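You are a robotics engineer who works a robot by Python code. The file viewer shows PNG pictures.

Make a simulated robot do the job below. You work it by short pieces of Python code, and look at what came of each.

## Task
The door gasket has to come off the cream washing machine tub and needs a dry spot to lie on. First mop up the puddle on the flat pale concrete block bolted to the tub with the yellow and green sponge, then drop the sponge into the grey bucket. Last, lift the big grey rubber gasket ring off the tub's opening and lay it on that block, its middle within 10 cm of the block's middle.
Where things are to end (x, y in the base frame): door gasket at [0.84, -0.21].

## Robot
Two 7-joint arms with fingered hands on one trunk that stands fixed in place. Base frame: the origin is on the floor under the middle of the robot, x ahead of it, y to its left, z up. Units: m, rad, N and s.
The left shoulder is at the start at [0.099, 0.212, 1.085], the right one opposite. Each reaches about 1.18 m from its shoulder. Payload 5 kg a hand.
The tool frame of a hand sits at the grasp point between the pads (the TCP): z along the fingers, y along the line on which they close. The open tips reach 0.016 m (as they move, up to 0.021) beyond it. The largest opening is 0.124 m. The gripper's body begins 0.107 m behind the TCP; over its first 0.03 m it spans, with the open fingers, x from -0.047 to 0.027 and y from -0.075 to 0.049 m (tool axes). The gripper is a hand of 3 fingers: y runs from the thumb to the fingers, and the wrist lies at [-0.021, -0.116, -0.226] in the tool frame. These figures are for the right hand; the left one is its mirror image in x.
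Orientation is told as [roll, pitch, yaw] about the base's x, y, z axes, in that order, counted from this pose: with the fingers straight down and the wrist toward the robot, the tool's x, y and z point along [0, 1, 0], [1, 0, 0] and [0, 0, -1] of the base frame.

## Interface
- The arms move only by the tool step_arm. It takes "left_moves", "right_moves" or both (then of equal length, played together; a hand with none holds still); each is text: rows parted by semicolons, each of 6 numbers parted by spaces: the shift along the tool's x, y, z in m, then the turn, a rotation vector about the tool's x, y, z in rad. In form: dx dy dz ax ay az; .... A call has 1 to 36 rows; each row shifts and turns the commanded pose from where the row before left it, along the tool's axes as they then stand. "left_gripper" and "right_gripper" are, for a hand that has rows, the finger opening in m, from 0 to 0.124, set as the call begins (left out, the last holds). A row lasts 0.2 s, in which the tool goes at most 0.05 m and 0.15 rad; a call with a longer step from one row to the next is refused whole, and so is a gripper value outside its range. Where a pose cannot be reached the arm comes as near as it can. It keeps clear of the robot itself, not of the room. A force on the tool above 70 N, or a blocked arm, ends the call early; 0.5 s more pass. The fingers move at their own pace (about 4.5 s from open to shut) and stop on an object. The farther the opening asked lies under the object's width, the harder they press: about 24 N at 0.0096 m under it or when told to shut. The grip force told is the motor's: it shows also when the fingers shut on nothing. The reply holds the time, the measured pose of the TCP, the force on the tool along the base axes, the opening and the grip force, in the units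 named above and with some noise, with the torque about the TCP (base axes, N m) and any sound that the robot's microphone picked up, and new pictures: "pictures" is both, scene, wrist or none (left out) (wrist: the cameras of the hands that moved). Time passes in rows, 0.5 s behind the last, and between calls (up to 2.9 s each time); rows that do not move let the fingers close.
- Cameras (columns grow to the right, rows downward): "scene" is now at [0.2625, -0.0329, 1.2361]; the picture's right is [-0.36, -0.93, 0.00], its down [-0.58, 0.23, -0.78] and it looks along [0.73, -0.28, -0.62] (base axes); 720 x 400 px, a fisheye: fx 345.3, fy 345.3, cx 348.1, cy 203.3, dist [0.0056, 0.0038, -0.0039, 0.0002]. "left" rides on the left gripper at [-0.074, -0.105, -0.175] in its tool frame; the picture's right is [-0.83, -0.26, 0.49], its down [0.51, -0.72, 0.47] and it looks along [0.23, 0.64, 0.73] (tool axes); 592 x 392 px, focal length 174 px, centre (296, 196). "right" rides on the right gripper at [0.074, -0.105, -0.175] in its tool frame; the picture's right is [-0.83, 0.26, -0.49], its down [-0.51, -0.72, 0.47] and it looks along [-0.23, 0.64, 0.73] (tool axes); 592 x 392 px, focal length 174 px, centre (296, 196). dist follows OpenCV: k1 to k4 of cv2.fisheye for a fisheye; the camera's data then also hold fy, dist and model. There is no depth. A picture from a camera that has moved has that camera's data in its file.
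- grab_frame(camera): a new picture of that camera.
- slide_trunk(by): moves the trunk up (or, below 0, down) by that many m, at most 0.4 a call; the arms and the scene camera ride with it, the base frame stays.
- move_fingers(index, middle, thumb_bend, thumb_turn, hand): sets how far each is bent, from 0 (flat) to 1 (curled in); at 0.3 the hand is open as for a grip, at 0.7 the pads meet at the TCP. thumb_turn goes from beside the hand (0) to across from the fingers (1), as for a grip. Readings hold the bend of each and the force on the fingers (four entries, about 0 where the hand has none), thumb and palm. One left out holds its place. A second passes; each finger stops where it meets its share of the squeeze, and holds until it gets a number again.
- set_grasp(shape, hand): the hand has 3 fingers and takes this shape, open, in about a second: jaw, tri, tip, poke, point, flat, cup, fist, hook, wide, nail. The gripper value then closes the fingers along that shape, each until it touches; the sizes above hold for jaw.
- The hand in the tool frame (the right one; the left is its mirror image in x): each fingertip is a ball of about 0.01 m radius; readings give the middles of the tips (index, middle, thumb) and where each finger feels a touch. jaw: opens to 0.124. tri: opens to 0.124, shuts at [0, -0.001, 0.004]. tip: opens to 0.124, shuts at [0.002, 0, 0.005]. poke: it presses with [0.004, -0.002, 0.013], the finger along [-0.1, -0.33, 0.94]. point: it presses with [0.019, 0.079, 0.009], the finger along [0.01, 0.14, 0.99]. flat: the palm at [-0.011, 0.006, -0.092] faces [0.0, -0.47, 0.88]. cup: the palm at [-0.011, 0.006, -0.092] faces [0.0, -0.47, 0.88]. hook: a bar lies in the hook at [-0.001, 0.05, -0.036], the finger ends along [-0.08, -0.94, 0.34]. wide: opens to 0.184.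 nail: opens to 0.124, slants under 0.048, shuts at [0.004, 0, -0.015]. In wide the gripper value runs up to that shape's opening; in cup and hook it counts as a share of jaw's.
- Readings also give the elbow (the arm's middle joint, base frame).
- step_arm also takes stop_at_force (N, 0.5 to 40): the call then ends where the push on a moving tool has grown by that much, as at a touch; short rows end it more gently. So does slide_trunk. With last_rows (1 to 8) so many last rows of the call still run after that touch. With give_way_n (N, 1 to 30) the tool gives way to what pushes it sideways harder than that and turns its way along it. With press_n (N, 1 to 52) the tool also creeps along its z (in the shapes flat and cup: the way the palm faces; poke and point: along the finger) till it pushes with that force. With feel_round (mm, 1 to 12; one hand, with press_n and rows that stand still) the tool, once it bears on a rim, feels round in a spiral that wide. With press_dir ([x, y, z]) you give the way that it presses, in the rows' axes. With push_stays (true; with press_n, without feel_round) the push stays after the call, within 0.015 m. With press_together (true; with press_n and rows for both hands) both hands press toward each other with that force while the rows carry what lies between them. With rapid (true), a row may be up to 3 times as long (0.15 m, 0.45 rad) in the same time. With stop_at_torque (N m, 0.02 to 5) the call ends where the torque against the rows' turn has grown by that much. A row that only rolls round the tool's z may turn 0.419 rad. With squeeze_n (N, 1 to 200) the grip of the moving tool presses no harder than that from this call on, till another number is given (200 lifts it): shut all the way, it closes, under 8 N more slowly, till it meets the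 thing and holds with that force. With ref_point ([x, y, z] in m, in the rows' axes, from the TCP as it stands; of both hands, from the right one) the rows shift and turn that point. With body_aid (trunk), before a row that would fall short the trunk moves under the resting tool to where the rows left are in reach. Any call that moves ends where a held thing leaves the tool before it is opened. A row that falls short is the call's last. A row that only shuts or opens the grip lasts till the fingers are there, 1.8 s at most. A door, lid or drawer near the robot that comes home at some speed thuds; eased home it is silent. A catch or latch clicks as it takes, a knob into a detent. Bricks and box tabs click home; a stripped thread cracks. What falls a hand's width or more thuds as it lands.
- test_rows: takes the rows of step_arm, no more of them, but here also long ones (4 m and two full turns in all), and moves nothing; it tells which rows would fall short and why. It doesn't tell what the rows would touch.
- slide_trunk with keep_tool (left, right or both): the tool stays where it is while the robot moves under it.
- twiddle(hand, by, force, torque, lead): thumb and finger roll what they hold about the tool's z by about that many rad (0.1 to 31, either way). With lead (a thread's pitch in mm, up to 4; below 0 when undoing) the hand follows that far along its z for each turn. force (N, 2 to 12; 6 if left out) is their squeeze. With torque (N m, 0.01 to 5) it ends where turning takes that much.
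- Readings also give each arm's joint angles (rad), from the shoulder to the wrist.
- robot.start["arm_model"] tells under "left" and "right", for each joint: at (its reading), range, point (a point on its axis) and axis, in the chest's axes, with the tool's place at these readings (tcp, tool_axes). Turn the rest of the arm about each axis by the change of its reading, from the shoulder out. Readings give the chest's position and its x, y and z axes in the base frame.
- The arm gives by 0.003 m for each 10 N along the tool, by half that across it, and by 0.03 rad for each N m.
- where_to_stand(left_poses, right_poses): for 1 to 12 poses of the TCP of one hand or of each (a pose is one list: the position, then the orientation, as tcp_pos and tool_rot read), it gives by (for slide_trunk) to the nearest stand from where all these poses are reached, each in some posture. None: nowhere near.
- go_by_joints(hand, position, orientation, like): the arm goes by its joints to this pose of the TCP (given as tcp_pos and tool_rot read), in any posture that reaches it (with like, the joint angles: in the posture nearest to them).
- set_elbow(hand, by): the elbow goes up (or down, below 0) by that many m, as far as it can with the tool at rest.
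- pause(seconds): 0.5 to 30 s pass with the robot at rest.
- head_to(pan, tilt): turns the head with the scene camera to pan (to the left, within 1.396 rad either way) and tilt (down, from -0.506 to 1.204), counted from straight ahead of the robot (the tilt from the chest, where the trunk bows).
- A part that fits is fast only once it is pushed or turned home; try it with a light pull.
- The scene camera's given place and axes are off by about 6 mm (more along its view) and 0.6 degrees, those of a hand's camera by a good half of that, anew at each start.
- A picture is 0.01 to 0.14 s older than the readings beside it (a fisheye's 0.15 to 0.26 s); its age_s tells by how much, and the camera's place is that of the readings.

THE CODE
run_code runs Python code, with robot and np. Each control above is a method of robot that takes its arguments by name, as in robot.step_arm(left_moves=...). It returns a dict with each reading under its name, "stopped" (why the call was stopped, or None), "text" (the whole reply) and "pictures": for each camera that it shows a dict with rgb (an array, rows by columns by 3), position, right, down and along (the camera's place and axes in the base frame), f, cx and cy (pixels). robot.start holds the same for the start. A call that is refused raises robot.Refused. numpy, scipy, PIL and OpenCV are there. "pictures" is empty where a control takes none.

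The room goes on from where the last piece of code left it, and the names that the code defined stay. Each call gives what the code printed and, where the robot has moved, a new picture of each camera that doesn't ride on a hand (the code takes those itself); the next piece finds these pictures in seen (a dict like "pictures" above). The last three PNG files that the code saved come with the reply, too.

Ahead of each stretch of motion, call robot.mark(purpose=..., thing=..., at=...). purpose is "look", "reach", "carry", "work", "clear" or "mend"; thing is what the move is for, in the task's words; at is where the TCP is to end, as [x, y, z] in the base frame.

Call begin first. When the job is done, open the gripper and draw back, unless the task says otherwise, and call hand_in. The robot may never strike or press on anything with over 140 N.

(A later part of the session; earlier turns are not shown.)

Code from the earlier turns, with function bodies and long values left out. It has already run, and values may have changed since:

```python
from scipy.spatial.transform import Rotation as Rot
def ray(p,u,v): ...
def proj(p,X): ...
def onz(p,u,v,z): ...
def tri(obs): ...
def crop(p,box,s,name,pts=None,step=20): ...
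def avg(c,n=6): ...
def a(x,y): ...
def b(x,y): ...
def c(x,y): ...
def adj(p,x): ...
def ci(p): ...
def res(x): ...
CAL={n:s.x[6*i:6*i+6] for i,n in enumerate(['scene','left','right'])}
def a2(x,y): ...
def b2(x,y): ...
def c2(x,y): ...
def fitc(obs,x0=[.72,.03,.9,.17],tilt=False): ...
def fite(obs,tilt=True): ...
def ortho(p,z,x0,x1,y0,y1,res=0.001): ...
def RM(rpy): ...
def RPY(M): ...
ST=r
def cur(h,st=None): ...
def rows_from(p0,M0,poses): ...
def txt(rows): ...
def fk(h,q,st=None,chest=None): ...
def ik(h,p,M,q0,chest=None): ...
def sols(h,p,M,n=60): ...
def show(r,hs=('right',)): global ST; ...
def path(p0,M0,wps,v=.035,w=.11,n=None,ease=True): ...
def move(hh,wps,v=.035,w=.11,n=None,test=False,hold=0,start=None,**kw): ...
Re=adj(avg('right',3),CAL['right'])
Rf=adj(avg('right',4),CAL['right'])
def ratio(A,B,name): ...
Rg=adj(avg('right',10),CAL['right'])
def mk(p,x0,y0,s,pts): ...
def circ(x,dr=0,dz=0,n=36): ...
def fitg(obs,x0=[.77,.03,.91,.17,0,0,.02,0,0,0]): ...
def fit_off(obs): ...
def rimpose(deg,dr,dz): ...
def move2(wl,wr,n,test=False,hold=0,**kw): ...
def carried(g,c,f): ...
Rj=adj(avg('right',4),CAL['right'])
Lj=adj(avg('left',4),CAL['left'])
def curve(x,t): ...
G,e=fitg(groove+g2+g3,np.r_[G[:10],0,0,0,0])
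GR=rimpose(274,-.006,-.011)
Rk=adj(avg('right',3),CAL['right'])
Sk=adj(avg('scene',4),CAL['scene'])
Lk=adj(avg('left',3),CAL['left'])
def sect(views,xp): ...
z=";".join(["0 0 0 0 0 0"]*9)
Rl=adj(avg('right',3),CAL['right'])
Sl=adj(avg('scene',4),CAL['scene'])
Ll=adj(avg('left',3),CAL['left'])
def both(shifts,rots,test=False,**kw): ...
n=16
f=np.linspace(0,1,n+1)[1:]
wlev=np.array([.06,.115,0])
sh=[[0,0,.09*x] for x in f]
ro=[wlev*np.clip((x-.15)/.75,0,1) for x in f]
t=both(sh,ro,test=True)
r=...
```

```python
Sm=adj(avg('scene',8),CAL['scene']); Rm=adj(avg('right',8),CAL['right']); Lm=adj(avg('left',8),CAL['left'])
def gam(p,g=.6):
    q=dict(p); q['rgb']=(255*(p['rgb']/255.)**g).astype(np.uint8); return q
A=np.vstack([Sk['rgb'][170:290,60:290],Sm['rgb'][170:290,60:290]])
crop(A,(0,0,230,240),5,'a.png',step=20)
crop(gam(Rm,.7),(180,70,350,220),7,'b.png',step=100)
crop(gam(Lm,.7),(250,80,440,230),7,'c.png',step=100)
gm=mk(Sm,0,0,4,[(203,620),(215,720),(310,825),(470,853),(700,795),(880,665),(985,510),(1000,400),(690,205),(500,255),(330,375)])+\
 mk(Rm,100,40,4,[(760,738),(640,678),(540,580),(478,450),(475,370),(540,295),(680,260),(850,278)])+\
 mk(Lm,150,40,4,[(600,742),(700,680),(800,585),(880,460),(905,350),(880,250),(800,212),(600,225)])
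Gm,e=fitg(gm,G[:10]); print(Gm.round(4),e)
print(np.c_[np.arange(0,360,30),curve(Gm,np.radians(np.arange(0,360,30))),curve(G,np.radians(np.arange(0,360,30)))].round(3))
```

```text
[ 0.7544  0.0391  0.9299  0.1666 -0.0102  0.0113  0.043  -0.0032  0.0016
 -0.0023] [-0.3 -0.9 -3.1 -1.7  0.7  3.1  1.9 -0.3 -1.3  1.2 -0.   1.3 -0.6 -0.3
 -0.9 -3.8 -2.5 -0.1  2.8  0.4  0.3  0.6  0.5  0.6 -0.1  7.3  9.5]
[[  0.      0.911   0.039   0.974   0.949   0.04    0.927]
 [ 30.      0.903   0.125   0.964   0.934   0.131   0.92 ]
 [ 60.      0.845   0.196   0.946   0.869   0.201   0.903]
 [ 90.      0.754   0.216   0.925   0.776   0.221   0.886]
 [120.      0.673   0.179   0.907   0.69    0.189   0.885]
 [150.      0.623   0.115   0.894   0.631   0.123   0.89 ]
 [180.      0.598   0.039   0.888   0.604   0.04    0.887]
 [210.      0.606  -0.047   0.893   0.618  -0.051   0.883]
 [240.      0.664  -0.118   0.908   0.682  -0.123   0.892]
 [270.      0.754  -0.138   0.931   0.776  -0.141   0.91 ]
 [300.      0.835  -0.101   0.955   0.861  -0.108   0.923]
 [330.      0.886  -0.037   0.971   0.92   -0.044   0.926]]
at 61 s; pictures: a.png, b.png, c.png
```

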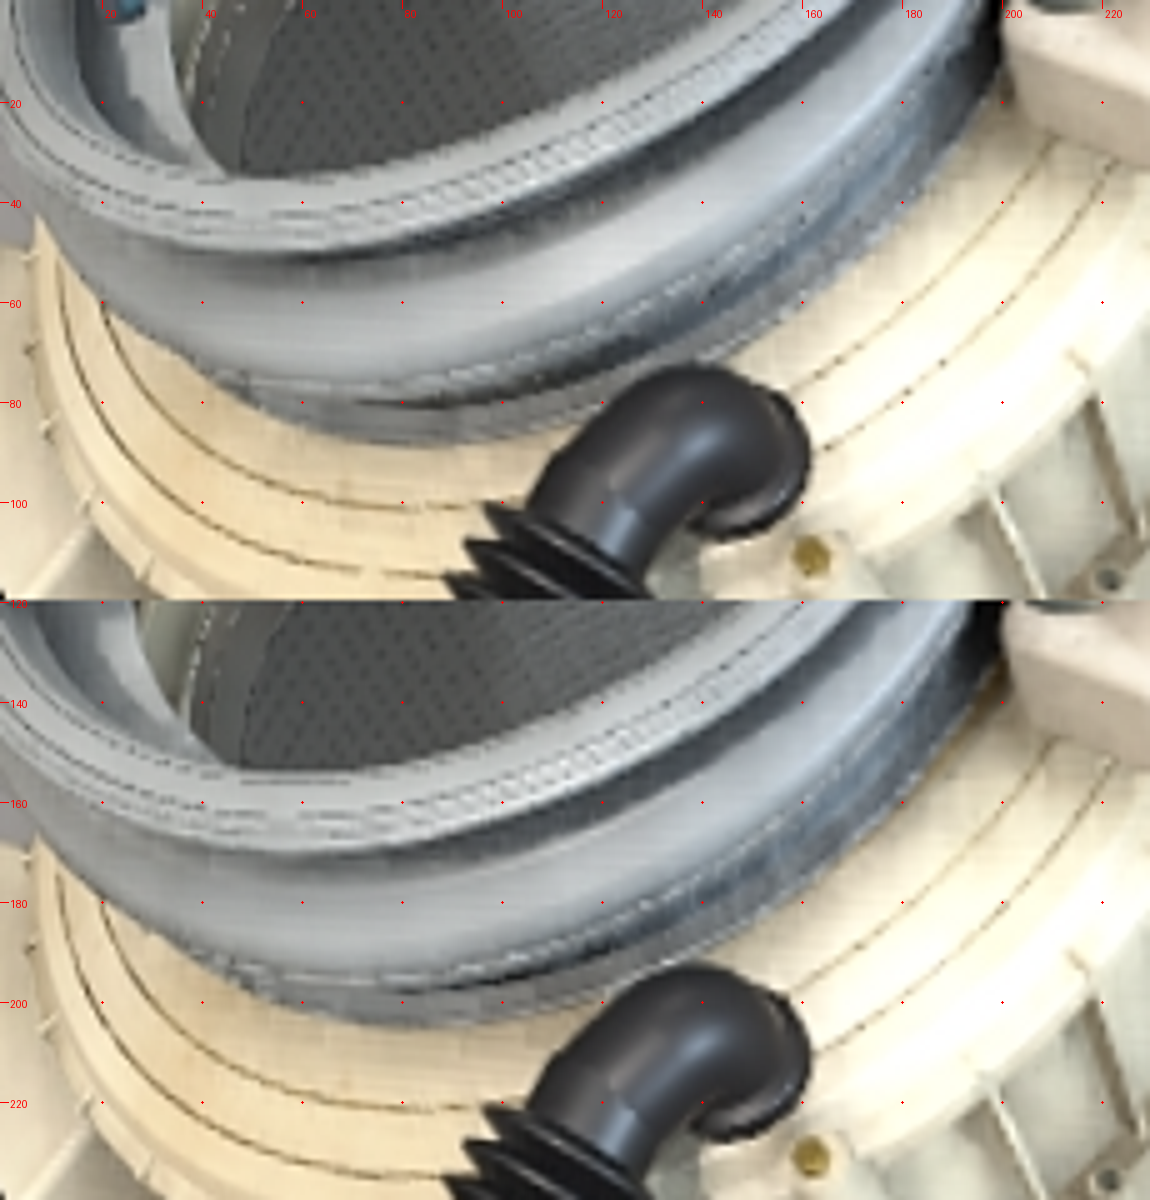

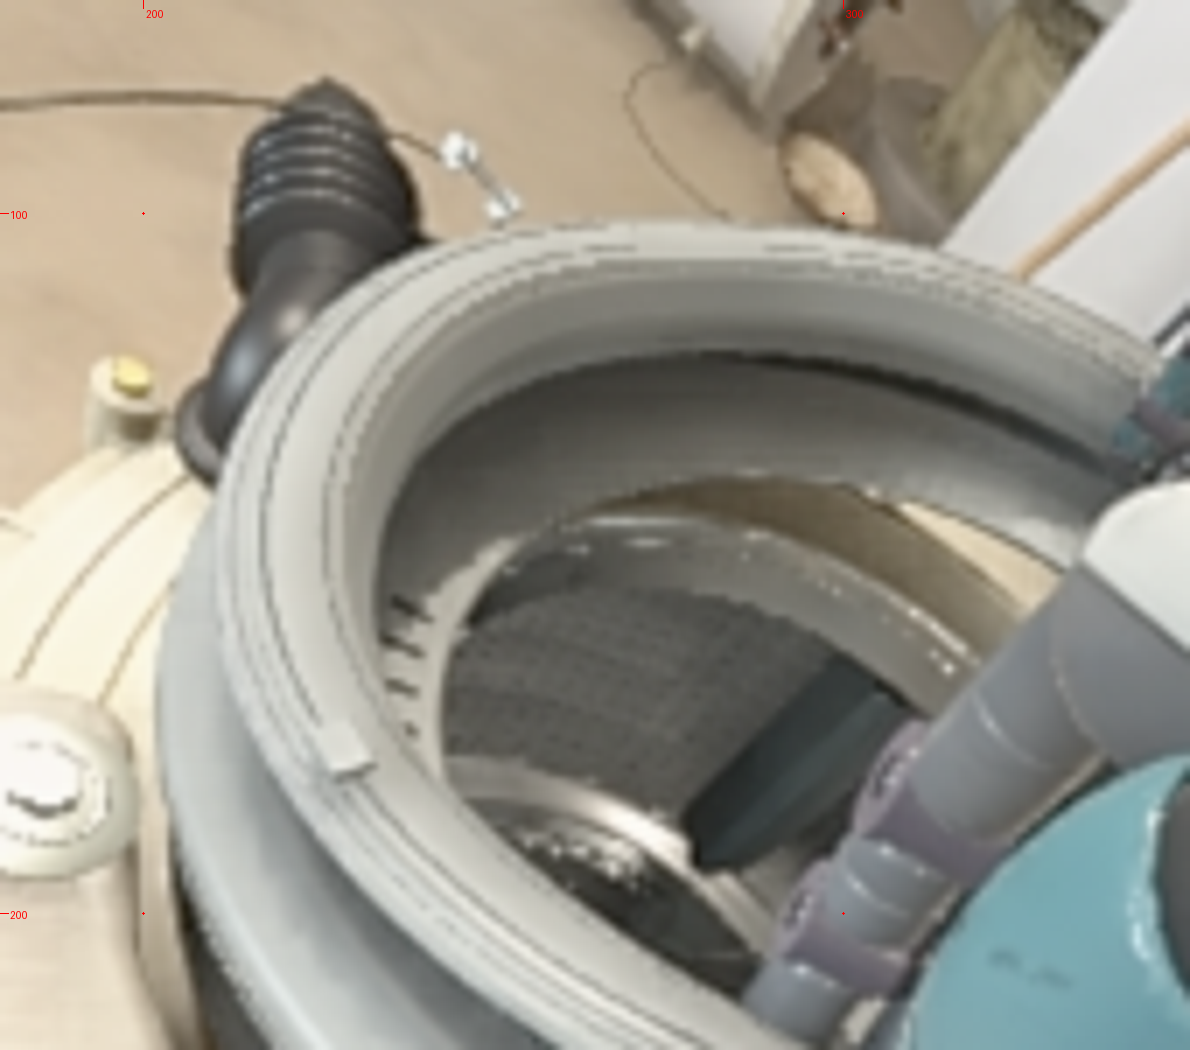

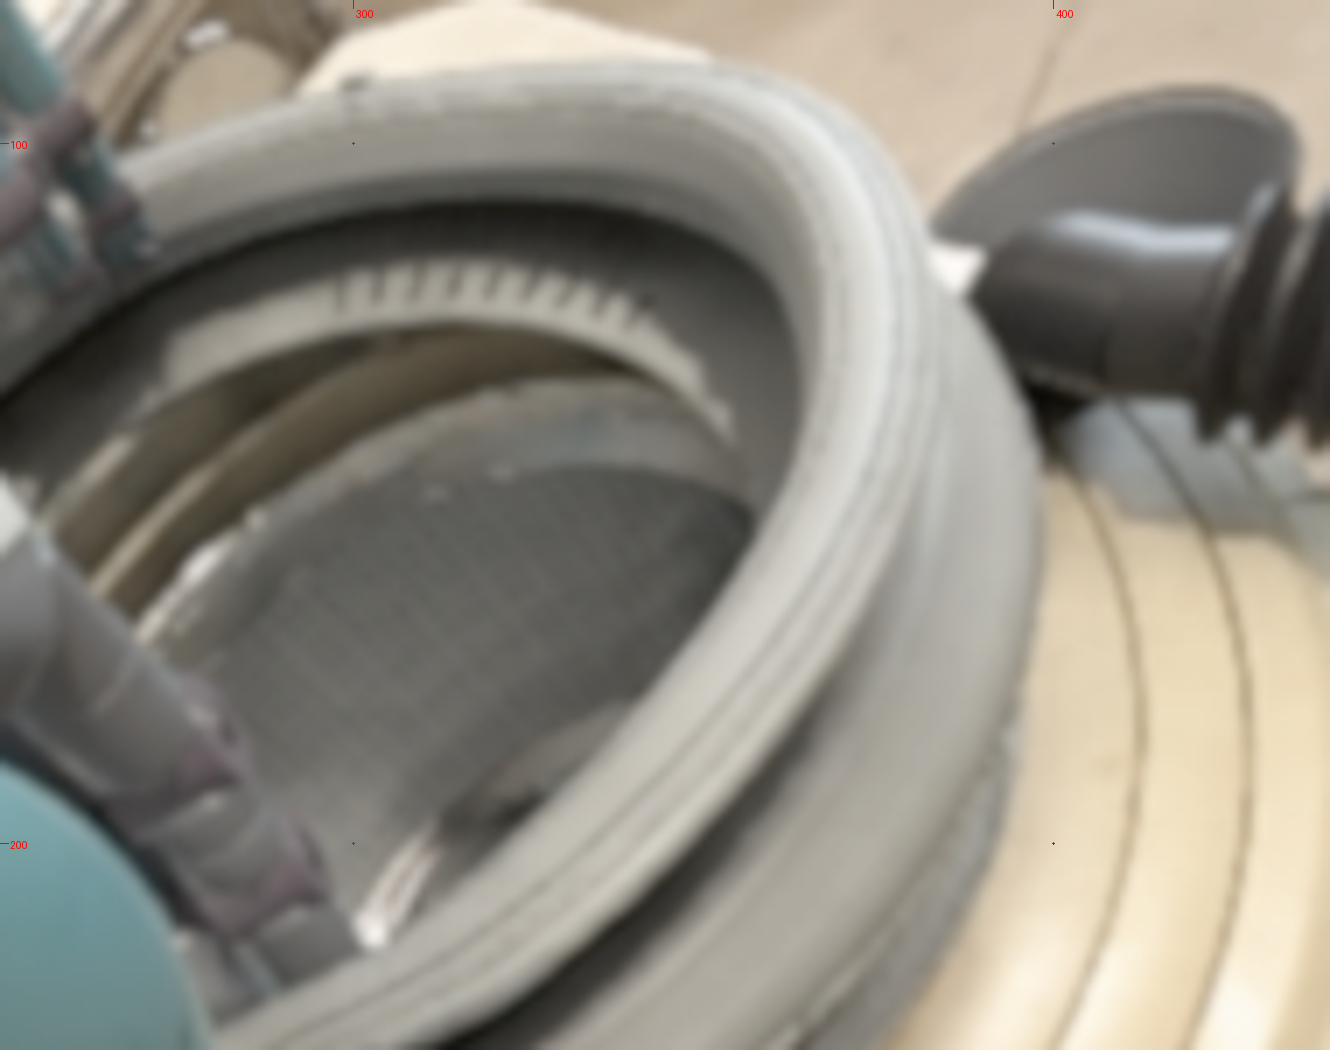

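```python
print('flange',tri([(Sm,206.5,262.5),c2(182,808)]))
print('hose mid',tri([(Sm,60+625/5,170+470/5),c2(60,735),(Lm,250+1105/7,80+305/7),(Rm,180+305/7,70+295/7)]))
print('brass',tri([(Sm,60+811/5-.5,170+556/5-.5),c2(111,890),(Rm,180+131/7-.5,70+377/7-.5)]))
col=mk(Sm,0,0,4,[(355,690),(420,575),(520,480),(640,415),(780,380),(880,385)])+mk(Rm,180,70,7,[(890,500),(1020,605)])+mk(Lm,250,80,7,[(95,585),(220,455),(370,355)])
print('collar',fitc(col,[.79,.03,.82,.18]))
print('bottom near',[onz(Sm,60+x/5,170+(y-600)/5,.805).round(3) for x,y in [(300,1012),(420,1030),(600,1000),(800,895),(930,780)]])
```

```text
flange (array([0.5593, 0.0249, 0.7778]), [[-0.3, -0.2], [-0.0, 0.3]])
hose mid (array([0.5496, 0.0494, 0.8122]), [[0.1, -1.1], [-7.0, 1.6], [0.2, -3.2], [3.1, 4.7]])
brass (array([0.5187, 0.0111, 0.7775]), [[1.2, -0.8], [-2.2, 0.6], [1.2, 0.6]])
collar (array([0.802 , 0.0285, 0.8185, 0.1838]), array([-2.8, -1.2,  2.4,  2.8,  2.4, -0.3,  4.7, -4. , -5.4, -1.2,  2.6]))
bottom near [array([0.63 , 0.153, 0.805]), array([0.601, 0.112, 0.805]), array([0.581, 0.052, 0.805]), array([ 0.584, -0.017,  0.805]), array([ 0.604, -0.068,  0.805])]
at 61 s; pictures: none, as the robot has not moved
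```

```python
sh=[[-.004,0,.001],[-.008,0,.002],[-.012,0,.005],[-.015,0,.009],[-.017,0,.014],[-.019,0,.019],[-.02,0,.024],[-.021,0,.029],[-.021,0,.034],[-.021,0,.039],[-.02,0,.044],[-.019,0,.049],[-.018,0,.054],[-.017,0,.059],[-.016,0,.064]]
f=np.linspace(0,1,len(sh)+1)[1:]
ro=[np.array([.035,.05,0])*np.clip((x-.4)/.6,0,1) for x in f]
t=both(sh,ro,test=True)
if 'every row' in t:
    robot.mark(purpose="carry",thing="door gasket",at=[.767,-.132,.987])
    r=both(sh,ro,stop_at_force=14)
    Rn=adj(avg('right',3),CAL['right']); Sn=adj(avg('scene',4),CAL['scene']); Ln=adj(avg('left',3),CAL['left'])
    crop(Rn,(100,40,450,330),4,'a.png',step=100)
    crop(Ln,(150,40,480,330),4,'b.png',step=100)
    crop(Sn,(0,0,340,280),4,'c.png',step=100)
```

```text
every row is in reach
left fingertips at the last pose, as now bent (base frame): [[0.754, 0.189, 0.981], [0.778, 0.19, 0.982], [0.757, 0.225, 0.985]]
right fingertips at the last pose, as now bent (base frame): [[0.755, -0.116, 0.985], [0.779, -0.112, 0.986], [0.768, -0.151, 0.988]]
t 64.7 stopped: None
left {'tcp_pos': [0.7612, 0.2096, 0.9872], 'tool_rot': [0.026, -0.021, -1.508], 'ft_force': [-0.5, -1.1, -3.0], 'moment': [-0.4, -0.02, -0.11], 'width': 0.017, 'finger_force': 24.0, 'shape': 'jaw', 'bend': [0.62, 0.62, 0.64, 1.0], 'finger forces': [0.0, 0.0, 0.0, 0.0, 0.0, 0.1], 'fingertips': [[-0.0073, 0.0187, 0.0056], [0.0165, 0.0199, 0.0061], [-0.002, -0.0153, 0.0022]], 'joint angles': [1.861, 0.791, -0.773, 1.606, 1.787, -1.62, -0.728], 'elbow': [0.4444, 0.5332, 0.9902]}
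right {'tcp_pos': [0.7673, -0.1318, 0.9916], 'tool_rot': [-0.022, 0.002, 1.76], 'ft_force': [0.5, 0.8, -2.9], 'moment': [0.3, 0.01, 0.06], 'width': 0.0139, 'finger_force': 24.6, 'shape': 'jaw', 'bend': [0.63, 0.64, 0.64, 1.0], 'finger forces': [0.0, 0.0, 0.0, 0.1, 0.0, 0.0], 'fingertips': [[0.0081, 0.0179, 0.0056], [-0.0144, 0.0176, 0.0057], [0.0029, -0.018, 0.003]], 'joint angles': [-0.375, 2.466, 0.977, 1.513, -0.504, 1.133, 1.85], 'elbow': [0.4436, -0.4885, 1.2763]}
left joints allow a turn about the tool's z of: [2.269, -3.84]
right joints allow a turn about the tool's z of: [0.873, -0.698]
trunk travel left (down, up): [-0.274, 0.29]
chest position: [0.0838, 0.0008, 1.0965]
at 65 s; pictures: scene, a.png, b.png, c.png
```

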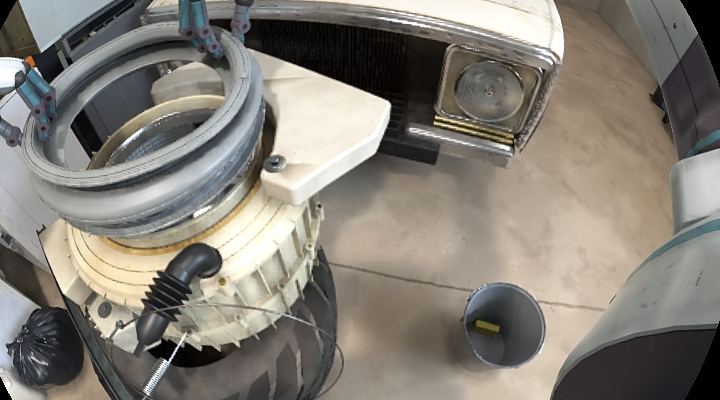

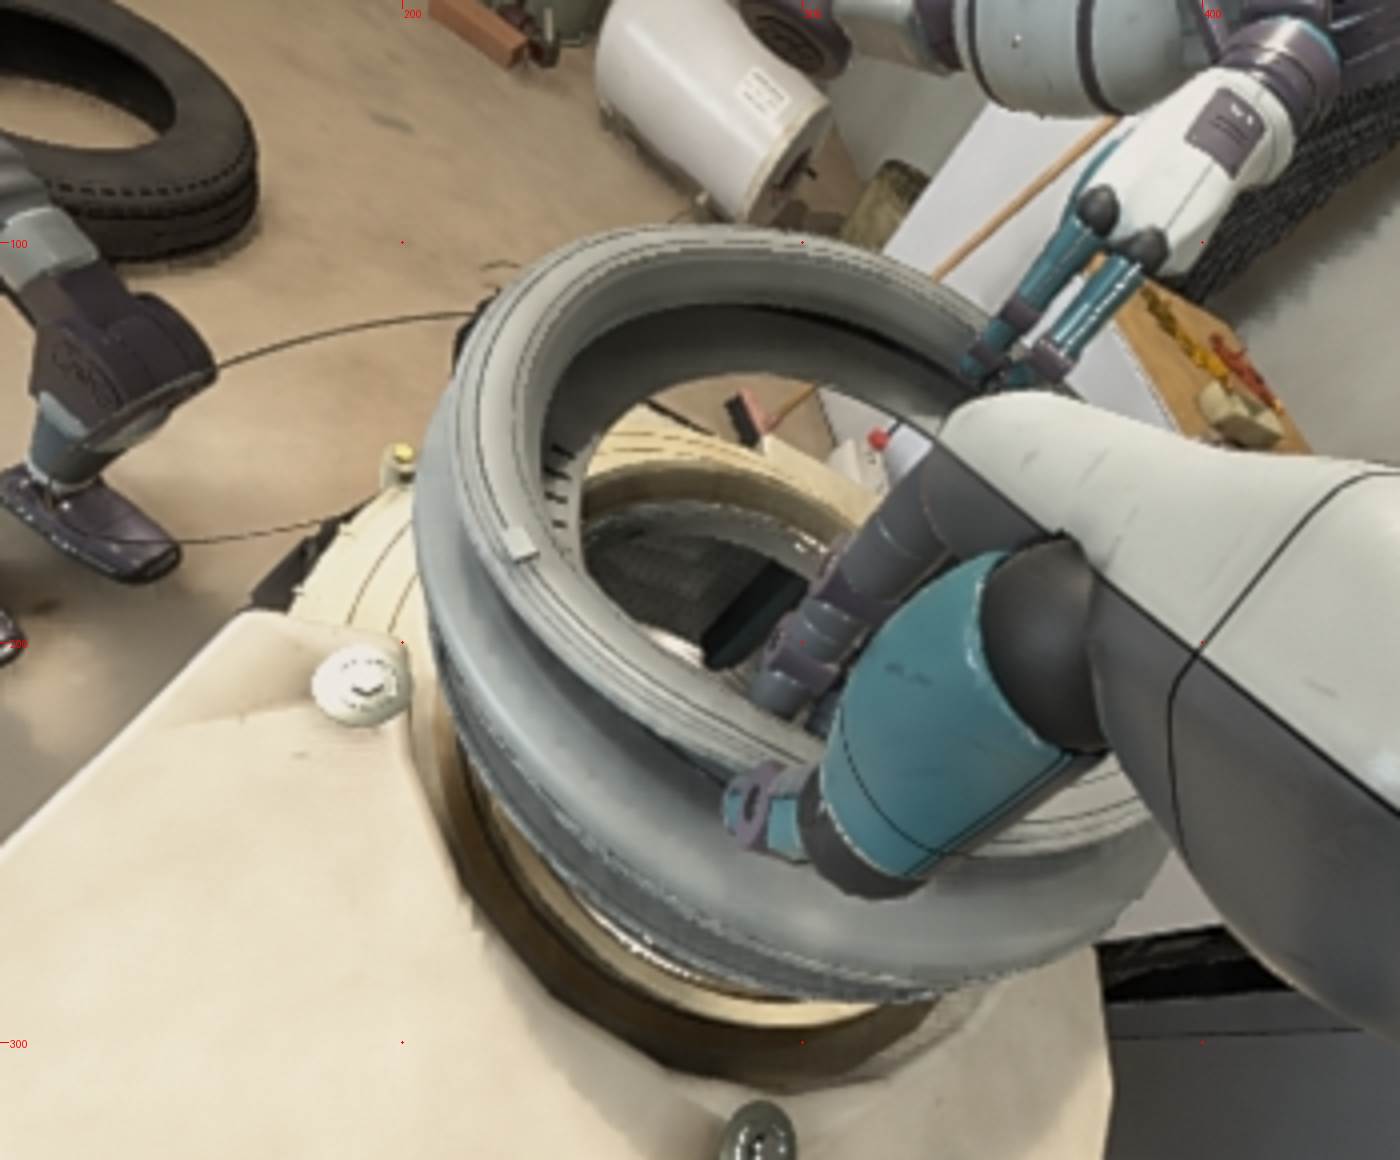

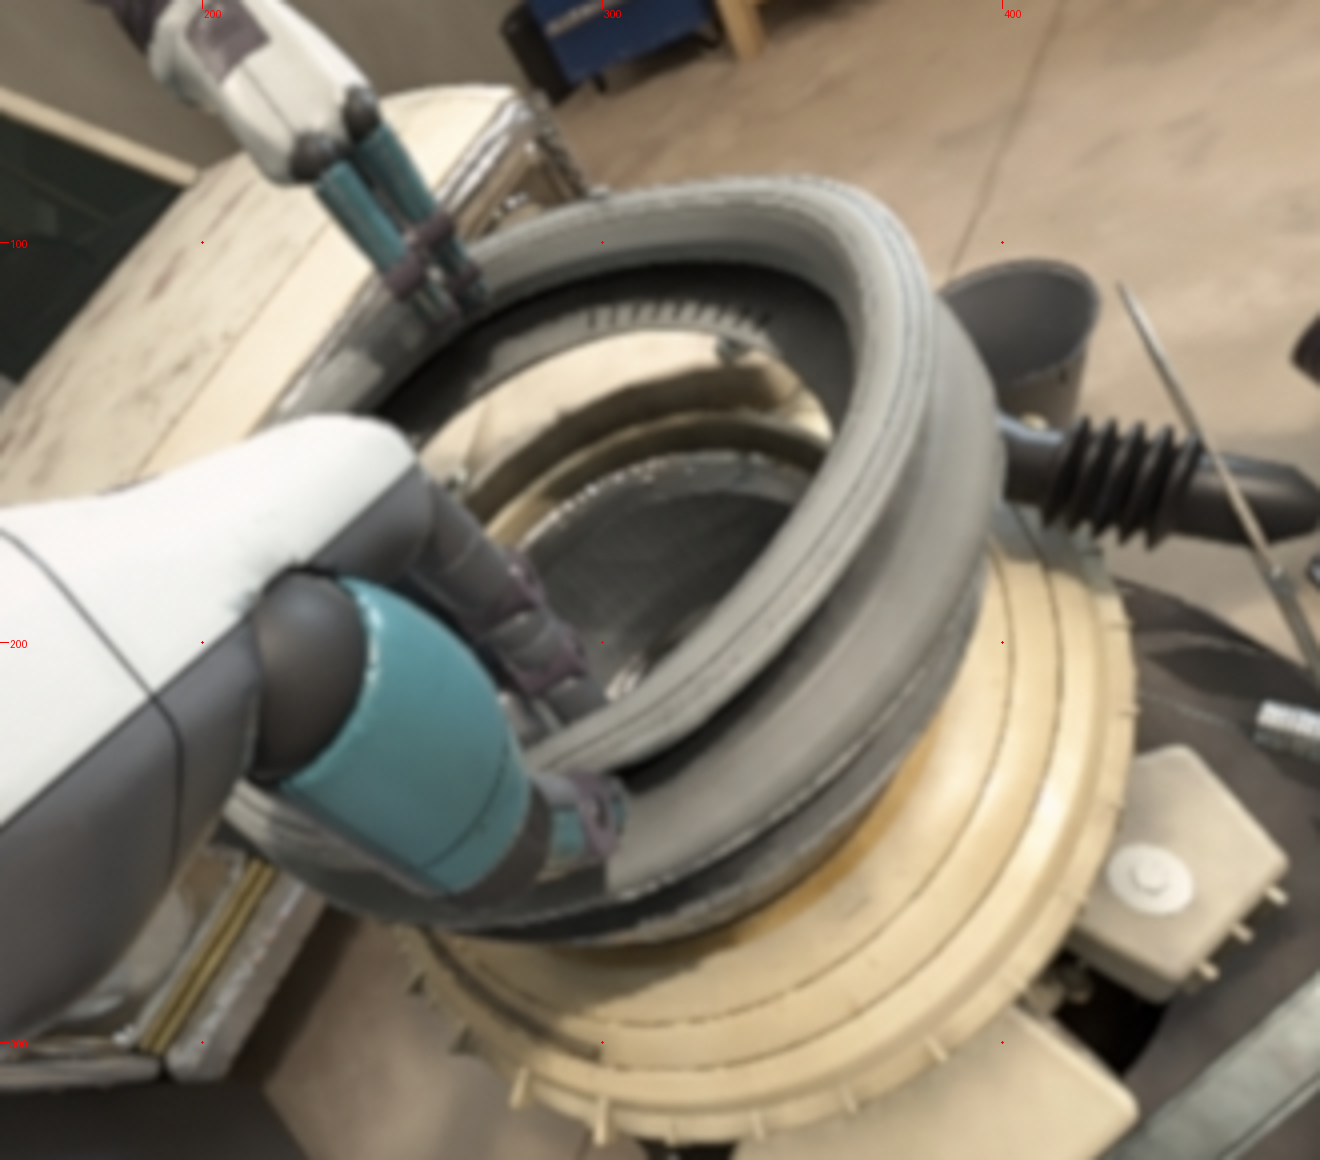

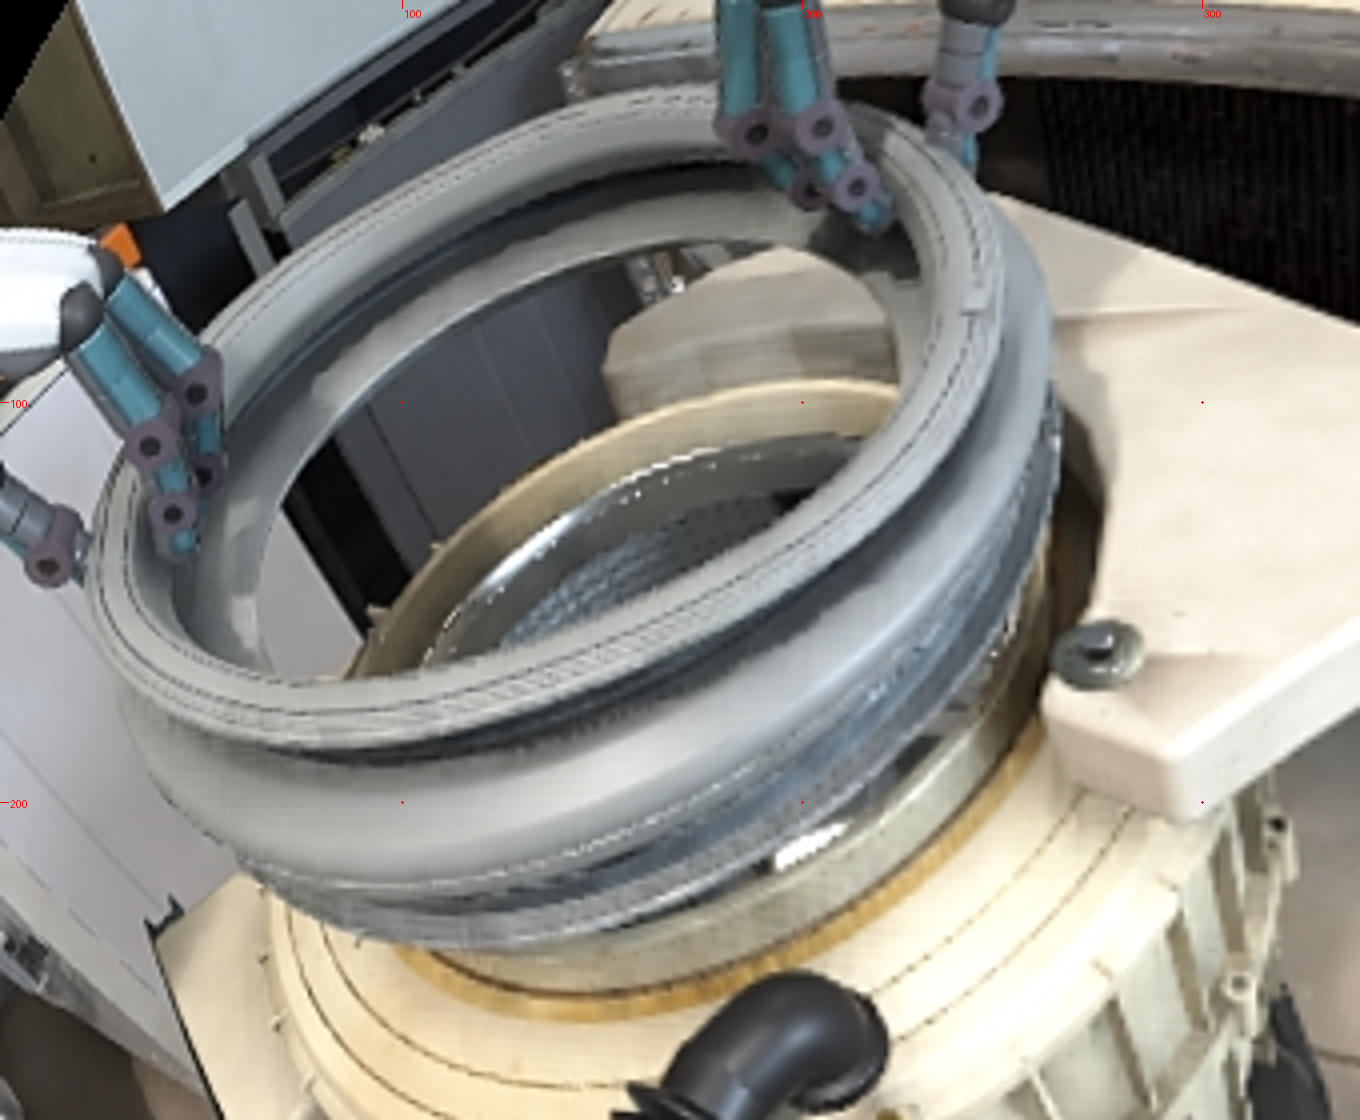

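```python
gn=mk(Sn,0,0,4,[(103,560),(125,650),(220,705),(350,717),(550,665),(750,570),(900,460),(970,350),(955,215),(660,98),(500,142),(330,232),(230,320)])+\
 mk(Rn,100,40,4,[(760,738),(640,678),(550,585),(485,470),(483,370),(540,275),(680,232),(850,260)])+\
 mk(Ln,150,40,4,[(600,742),(700,680),(800,585),(880,455),(903,340),(880,235),(800,192),(600,217)])
Gn,e=fitg(gn,[.765,.04,.99,.175,0,0,.01,0,0,0]); print(Gn.round(4),e)
print(np.c_[np.arange(0,360,30),curve(Gn,np.radians(np.arange(0,360,30)))].round(3))
bn=mk(Sn,0,0,4,[(300,915),(450,950),(620,925),(800,830),(950,680),(1040,530)])+mk(Rn,100,40,4,[(500,805),(600,905),(750,990),(900,1003)])+mk(Ln,150,40,4,[(560,945),(700,925),(850,820),(950,680)])
print(fitc(bn,[.77,.04,.9,.2],tilt=True))
```

```text
[ 0.736   0.039   1.0001  0.1647 -0.011   0.0099  0.03    0.0039  0.0036
 -0.0037] [-0.6 -1.  -1.1 -3.   0.3  1.8 -0.  -0.  -0.2 -4.   1.6  0.3 -0.3  0.6
 -0.7  1.1 -0.5 -1.4 -5.1 -3.   2.9  0.3  0.3  0.3  0.5  1.8  1.   5.
  7.2]
[[  0.      0.89    0.039   1.034]
 [ 30.      0.881   0.123   1.027]
 [ 60.      0.825   0.194   1.013]
 [ 90.      0.736   0.215   1.   ]
 [120.      0.655   0.179   0.99 ]
 [150.      0.606   0.114   0.981]
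 [180.      0.582   0.039   0.974]
 [210.      0.591  -0.045   0.971]
 [240.      0.647  -0.116   0.977]
 [270.      0.736  -0.137   0.993]
 [300.      0.817  -0.101   1.013]
 [330.      0.866  -0.036   1.029]]
(array([ 0.7727,  0.0341,  0.8878,  0.1998, -0.0693,  0.0253]), array([ 2.7, -0.8,  1.9,  1.4, -2.9, -1.3,  3.1,  0.4,  0.1, -1.4,  0. ,
        2.1, -1.9, -3.3]))
at 65 s; pictures: none, as the robot has not moved
```

```python
ps=path(np.zeros(3),np.eye(3),[([.04,-.115,.005],np.eye(3)),([.079,-.235,-.002],np.eye(3)),([.084,-.249,-.02],np.eye(3))],n=16)
sh=[p for p,_ in ps]; f=np.linspace(0,1,len(sh)+1)[1:]
ro=[np.array([.0,.09,0])*np.clip(x/.5,0,1) for x in f]
t=both(sh+[sh[-1]+[0,0,-.045]],ro+[ro[-1]],test=True)
if 'every row' in t:
    robot.mark(purpose="carry",thing="door gasket",at=[.851,-.381,.935])
    r=both(sh,ro)
    if not r['stopped'] and r['left_ft_force'][2]+r['right_ft_force'][2]<-3.5:
        r=both([[0,0,-.004*i] for i in range(1,13)],[np.zeros(3)]*12,stop_at_force=3.5)
    Ro=adj(avg('right',3),CAL['right']); So=adj(avg('scene',4),CAL['scene']); Lo=adj(avg('left',3),CAL['left'])
    crop(Ro,(100,40,450,330),4,'a.png',step=100)
    crop(Lo,(150,40,480,330),4,'b.png',step=100)
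    crop(So,(120,0,440,220),4,'c.png',step=100)
```

```text
every row is in reach
left fingertips at the last pose, as now bent (base frame): [[0.837, -0.059, 0.915], [0.861, -0.059, 0.914], [0.841, -0.023, 0.919]]
right fingertips at the last pose, as now bent (base frame): [[0.84, -0.365, 0.92], [0.862, -0.361, 0.918], [0.851, -0.399, 0.922]]
t 68.4 stopped: None
left {'tcp_pos': [0.8434, -0.0391, 0.9652], 'tool_rot': [-0.067, -0.009, -1.507], 'ft_force': [-0.3, -1.6, -1.7], 'moment': [-0.38, -0.05, -0.05], 'width': 0.017, 'finger_force': 24.1, 'shape': 'jaw', 'bend': [0.63, 0.62, 0.64, 1.0], 'finger forces': [0.0, 0.0, 0.0, 0.0, 0.1, 0.0], 'fingertips': [[-0.0073, 0.0187, 0.0056], [0.0165, 0.0199, 0.0061], [-0.002, -0.0153, 0.0022]], 'joint angles': [1.998, 0.325, -0.948, 1.241, 1.641, -1.536, -0.623], 'elbow': [0.5549, 0.3362, 1.0123]}
right {'tcp_pos': [0.8517, -0.3826, 0.9687], 'tool_rot': [0.067, -0.014, 1.758], 'ft_force': [-1.3, 1.0, -3.9], 'moment': [0.32, 0.0, 0.02], 'width': 0.0139, 'finger_force': 24.2, 'shape': 'jaw', 'bend': [0.63, 0.64, 0.64, 1.0], 'finger forces': [0.1, 0.1, 0.0, 0.0, 0.0, 0.1], 'fingertips': [[0.0081, 0.0179, 0.0056], [-0.0144, 0.0176, 0.0057], [0.0029, -0.018, 0.003]], 'joint angles': [-0.559, 2.45, 0.963, 0.876, -0.471, 1.63, 1.478], 'elbow': [0.4662, -0.4952, 1.209]}
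left joints allow a turn about the tool's z of: [1.047, -3.665]
right joints allow a turn about the tool's z of: [1.396, -0.349]
trunk travel left (down, up): [-0.274, 0.29]
chest position: [0.0837, 0.0005, 1.0963]
t 71.6 stopped: stopped in row 12 (right hand): the force on the tool changed by as much as was asked; the commanded pose now lies on the row's line, as far along as the tool got
left {'tcp_pos': [0.8445, -0.0391, 0.9226], 'tool_rot': [-0.064, -0.014, -1.508], 'ft_force': [-0.8, -0.5, -0.4], 'moment': [-0.44, 0.05, 0.0], 'width': 0.017, 'finger_force': 24.0, 'shape': 'jaw', 'bend': [0.63, 0.63, 0.64, 1.0], 'finger forces': [0.0, 0.0, 0.0, 0.0, 0.1, 0.0], 'fingertips': [[-0.0073, 0.0187, 0.0056], [0.0161, 0.0207, 0.0049], [-0.0015, -0.0171, 0.0037]], 'joint angles': [1.937, 0.332, -0.948, 1.257, 1.609, -1.503, -0.646], 'elbow': [0.549, 0.3401, 0.9831]}
right {'tcp_pos': [0.8517, -0.3818, 0.9259], 'tool_rot': [0.071, -0.021, 1.759], 'ft_force': [0.4, -0.2, -1.0], 'moment': [0.32, 0.07, -0.02], 'width': 0.0141, 'finger_force': 24.2, 'shape': 'jaw', 'bend': [0.64, 0.64, 0.64, 1.0], 'finger forces': [0.0, 0.0, 0.0, 0.0, 0.0, 0.0], 'fingertips': [[0.0077, 0.0173, 0.0066], [-0.0144, 0.0176, 0.0057], [0.0019, -0.0177, 0.0024]], 'joint angles': [-0.602, 2.442, 0.946, 0.895, -0.461, 1.581, 1.445], 'elbow': [0.4692, -0.4984, 1.1911]}
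left joints allow a turn about the tool's z of: [1.222, -3.84]
right joints allow a turn about the tool's z of: [1.396, -0.524]
trunk travel left (down, up): [-0.274, 0.29]
chest position: [0.0835, 0.0008, 1.0965]
stopped in row 12 (right hand): the force on the tool changed by as much as was asked; the commanded pose now lies on the row's line, as far along as the tool got
at 72 s; pictures: scene, a.png, b.png, c.png
```

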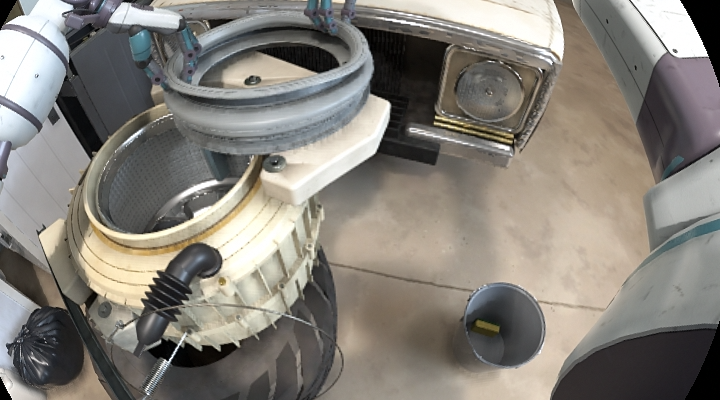

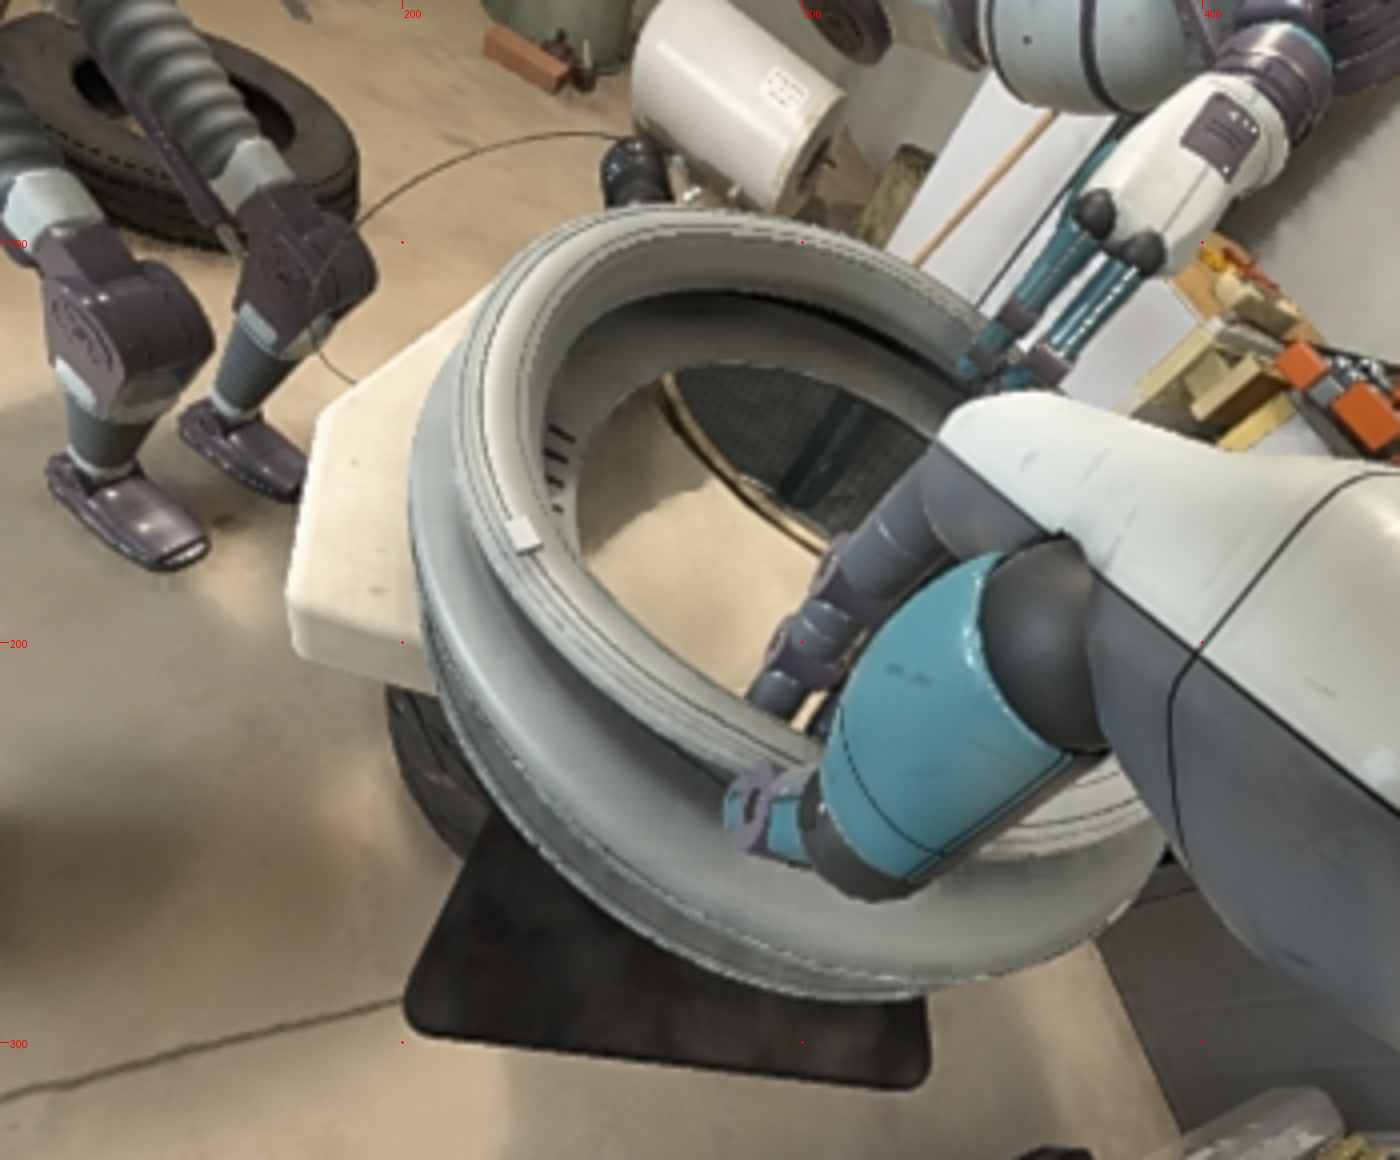

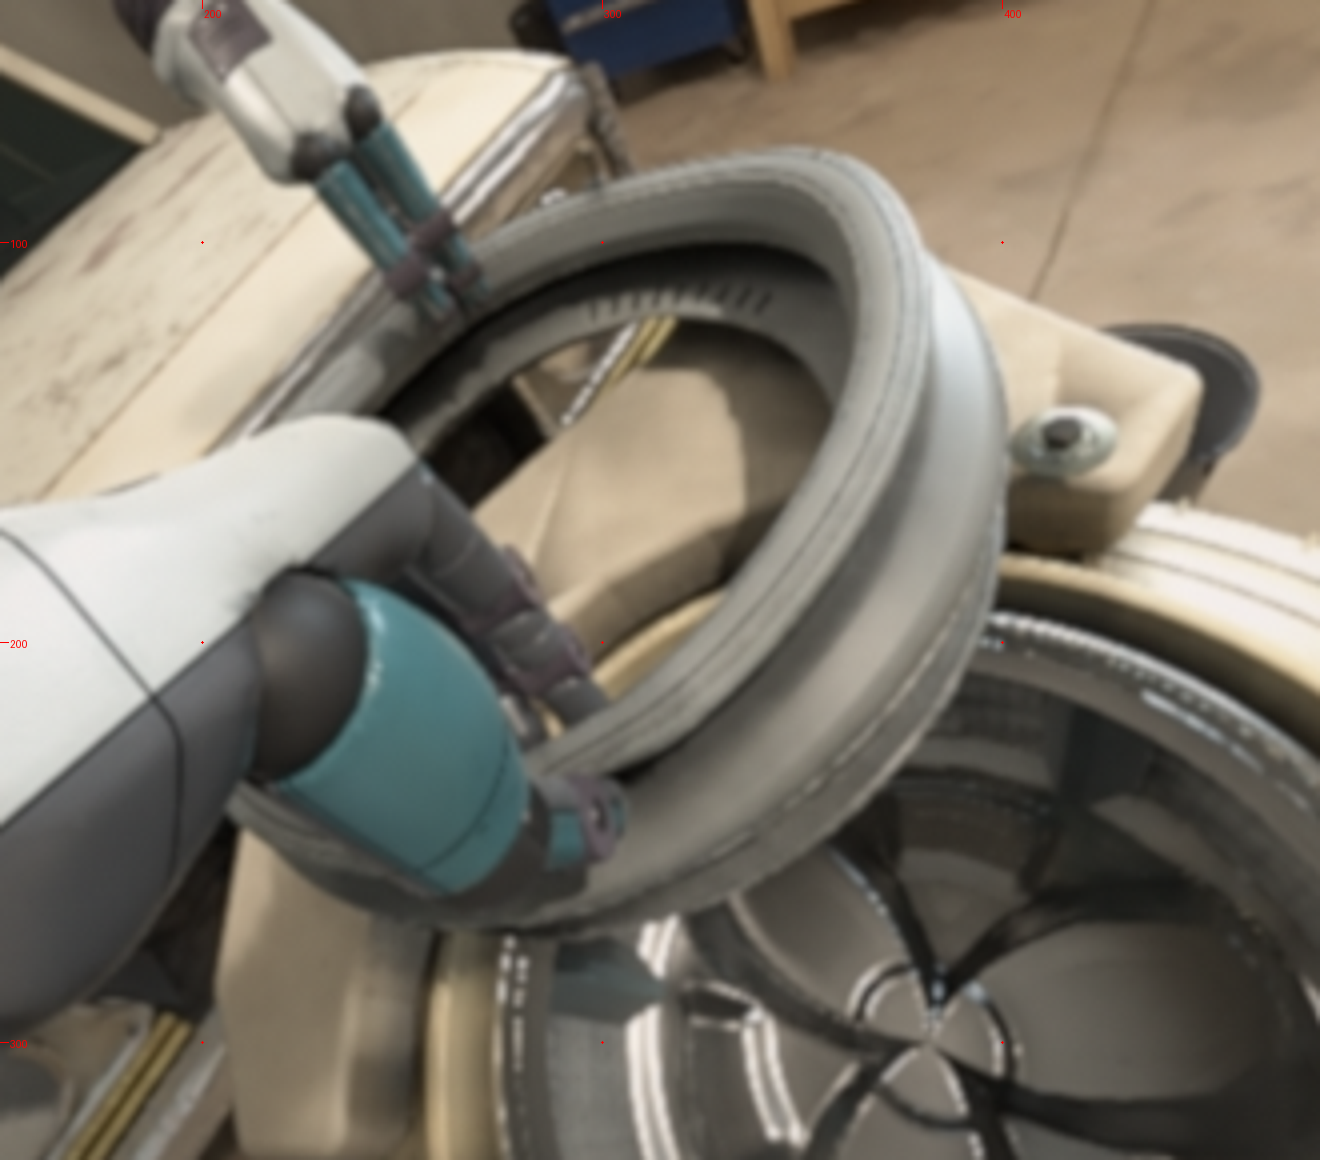

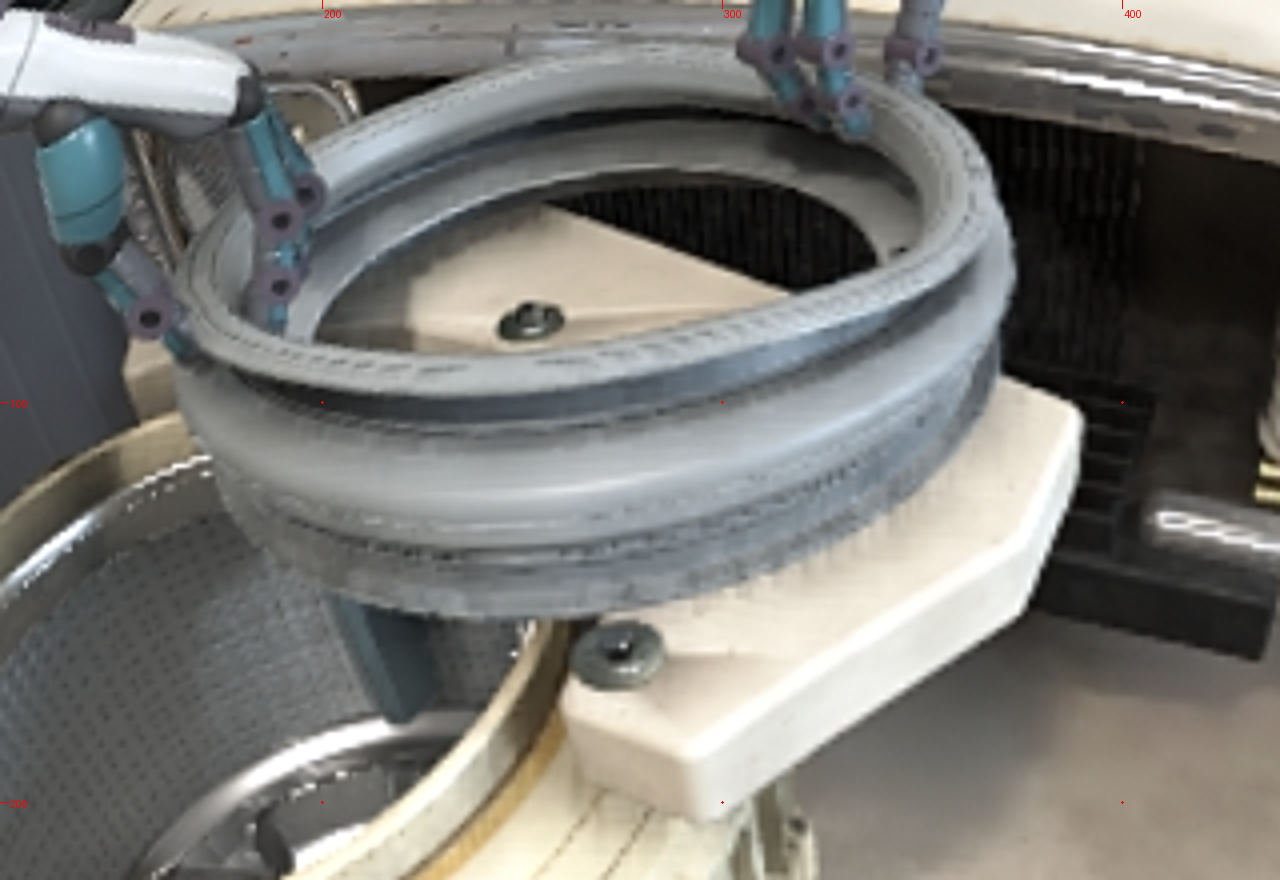

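```python
robot.mark(purpose="clear",thing="door gasket",at=[.852,-.382,.926])
z=";".join(["0 0 0 0 0 0"]*8)
r=robot.step_arm(left_moves=z,right_moves=z,left_gripper=0.065,right_gripper=0.065); show(r,('left','right'))
Rp=adj(avg('right',3),CAL['right']); Sp=adj(avg('scene',4),CAL['scene']); Lp=adj(avg('left',3),CAL['left'])
crop(Rp,(100,40,450,330),3,'a.png',step=100)
crop(Lp,(150,40,480,330),3,'b.png',step=100)
crop(Sp,(120,0,440,220),4,'c.png',step=100)
pl,Ml=cur('left'); pr,Mr=cur('right')
wl=[(pl+[0,.002,.06],Ml),(pl+[-.06,.13,.14],Ml)]; wr=[(pr+[0,-.002,.06],Mr),(pr+[-.12,-.08,.14],Mr)]
move2(wl,wr,11,test=True)
```

```text
t 74.2 stopped: None
left {'tcp_pos': [0.8451, -0.0399, 0.9216], 'tool_rot': [-0.068, -0.012, -1.507], 'ft_force': [0.3, 0.0, 0.5], 'mean force': [0.08, 0.02, -0.25], 'moment': [0.02, -0.03, -0.03], 'width': 0.0655, 'finger_force': 0.0, 'shape': 'jaw', 'bend': [0.49, 0.49, 0.49, 1.0], 'finger forces': [0.0, 0.0, 0.0, 0.0, 0.0, 0.0], 'fingertips': [[-0.0078, 0.0416, 0.0046], [0.0155, 0.0415, 0.0046], [-0.0008, -0.0438, 0.0045]], 'joint angles': [1.937, 0.332, -0.948, 1.257, 1.609, -1.503, -0.648], 'elbow': [0.5503, 0.3405, 0.983]}
right {'tcp_pos': [0.8517, -0.3818, 0.9262], 'tool_rot': [0.069, -0.023, 1.757], 'ft_force': [-0.2, -0.5, 0.4], 'mean force': [0.11, -0.12, -0.12], 'moment': [0.03, 0.04, -0.01], 'width': 0.0653, 'finger_force': 0.0, 'shape': 'jaw', 'bend': [0.49, 0.49, 0.5, 1.0], 'finger forces': [0.0, 0.0, 0.1, 0.1, 0.0, 0.0], 'fingertips': [[0.0091, 0.0422, 0.005], [-0.0153, 0.0426, 0.0047], [-0.0003, -0.0433, 0.0031]], 'joint angles': [-0.602, 2.443, 0.946, 0.894, -0.459, 1.581, 1.445], 'elbow': [0.4709, -0.4962, 1.1891]}
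left joints allow a turn about the tool's z of: [1.222, -3.84]
right joints allow a turn about the tool's z of: [1.396, -0.524]
trunk travel left (down, up): [-0.274, 0.29]
chest position: [0.0834, 0.0008, 1.0966]
left 0.030603958493309113 1.3888394092456452e-17
right 0.031071874990044254 1.1672723807888288e-17
every row is in reach
left fingertips at the last pose, as now bent (base frame): [[0.779, 0.048, 1.058], [0.802, 0.049, 1.056], [0.781, 0.134, 1.058]]
right fingertips at the last pose, as now bent (base frame): [[0.714, -0.421, 1.062], [0.738, -0.416, 1.06], [0.739, -0.504, 1.062]]
at 74 s; pictures: scene, a.png, b.png, c.png
```

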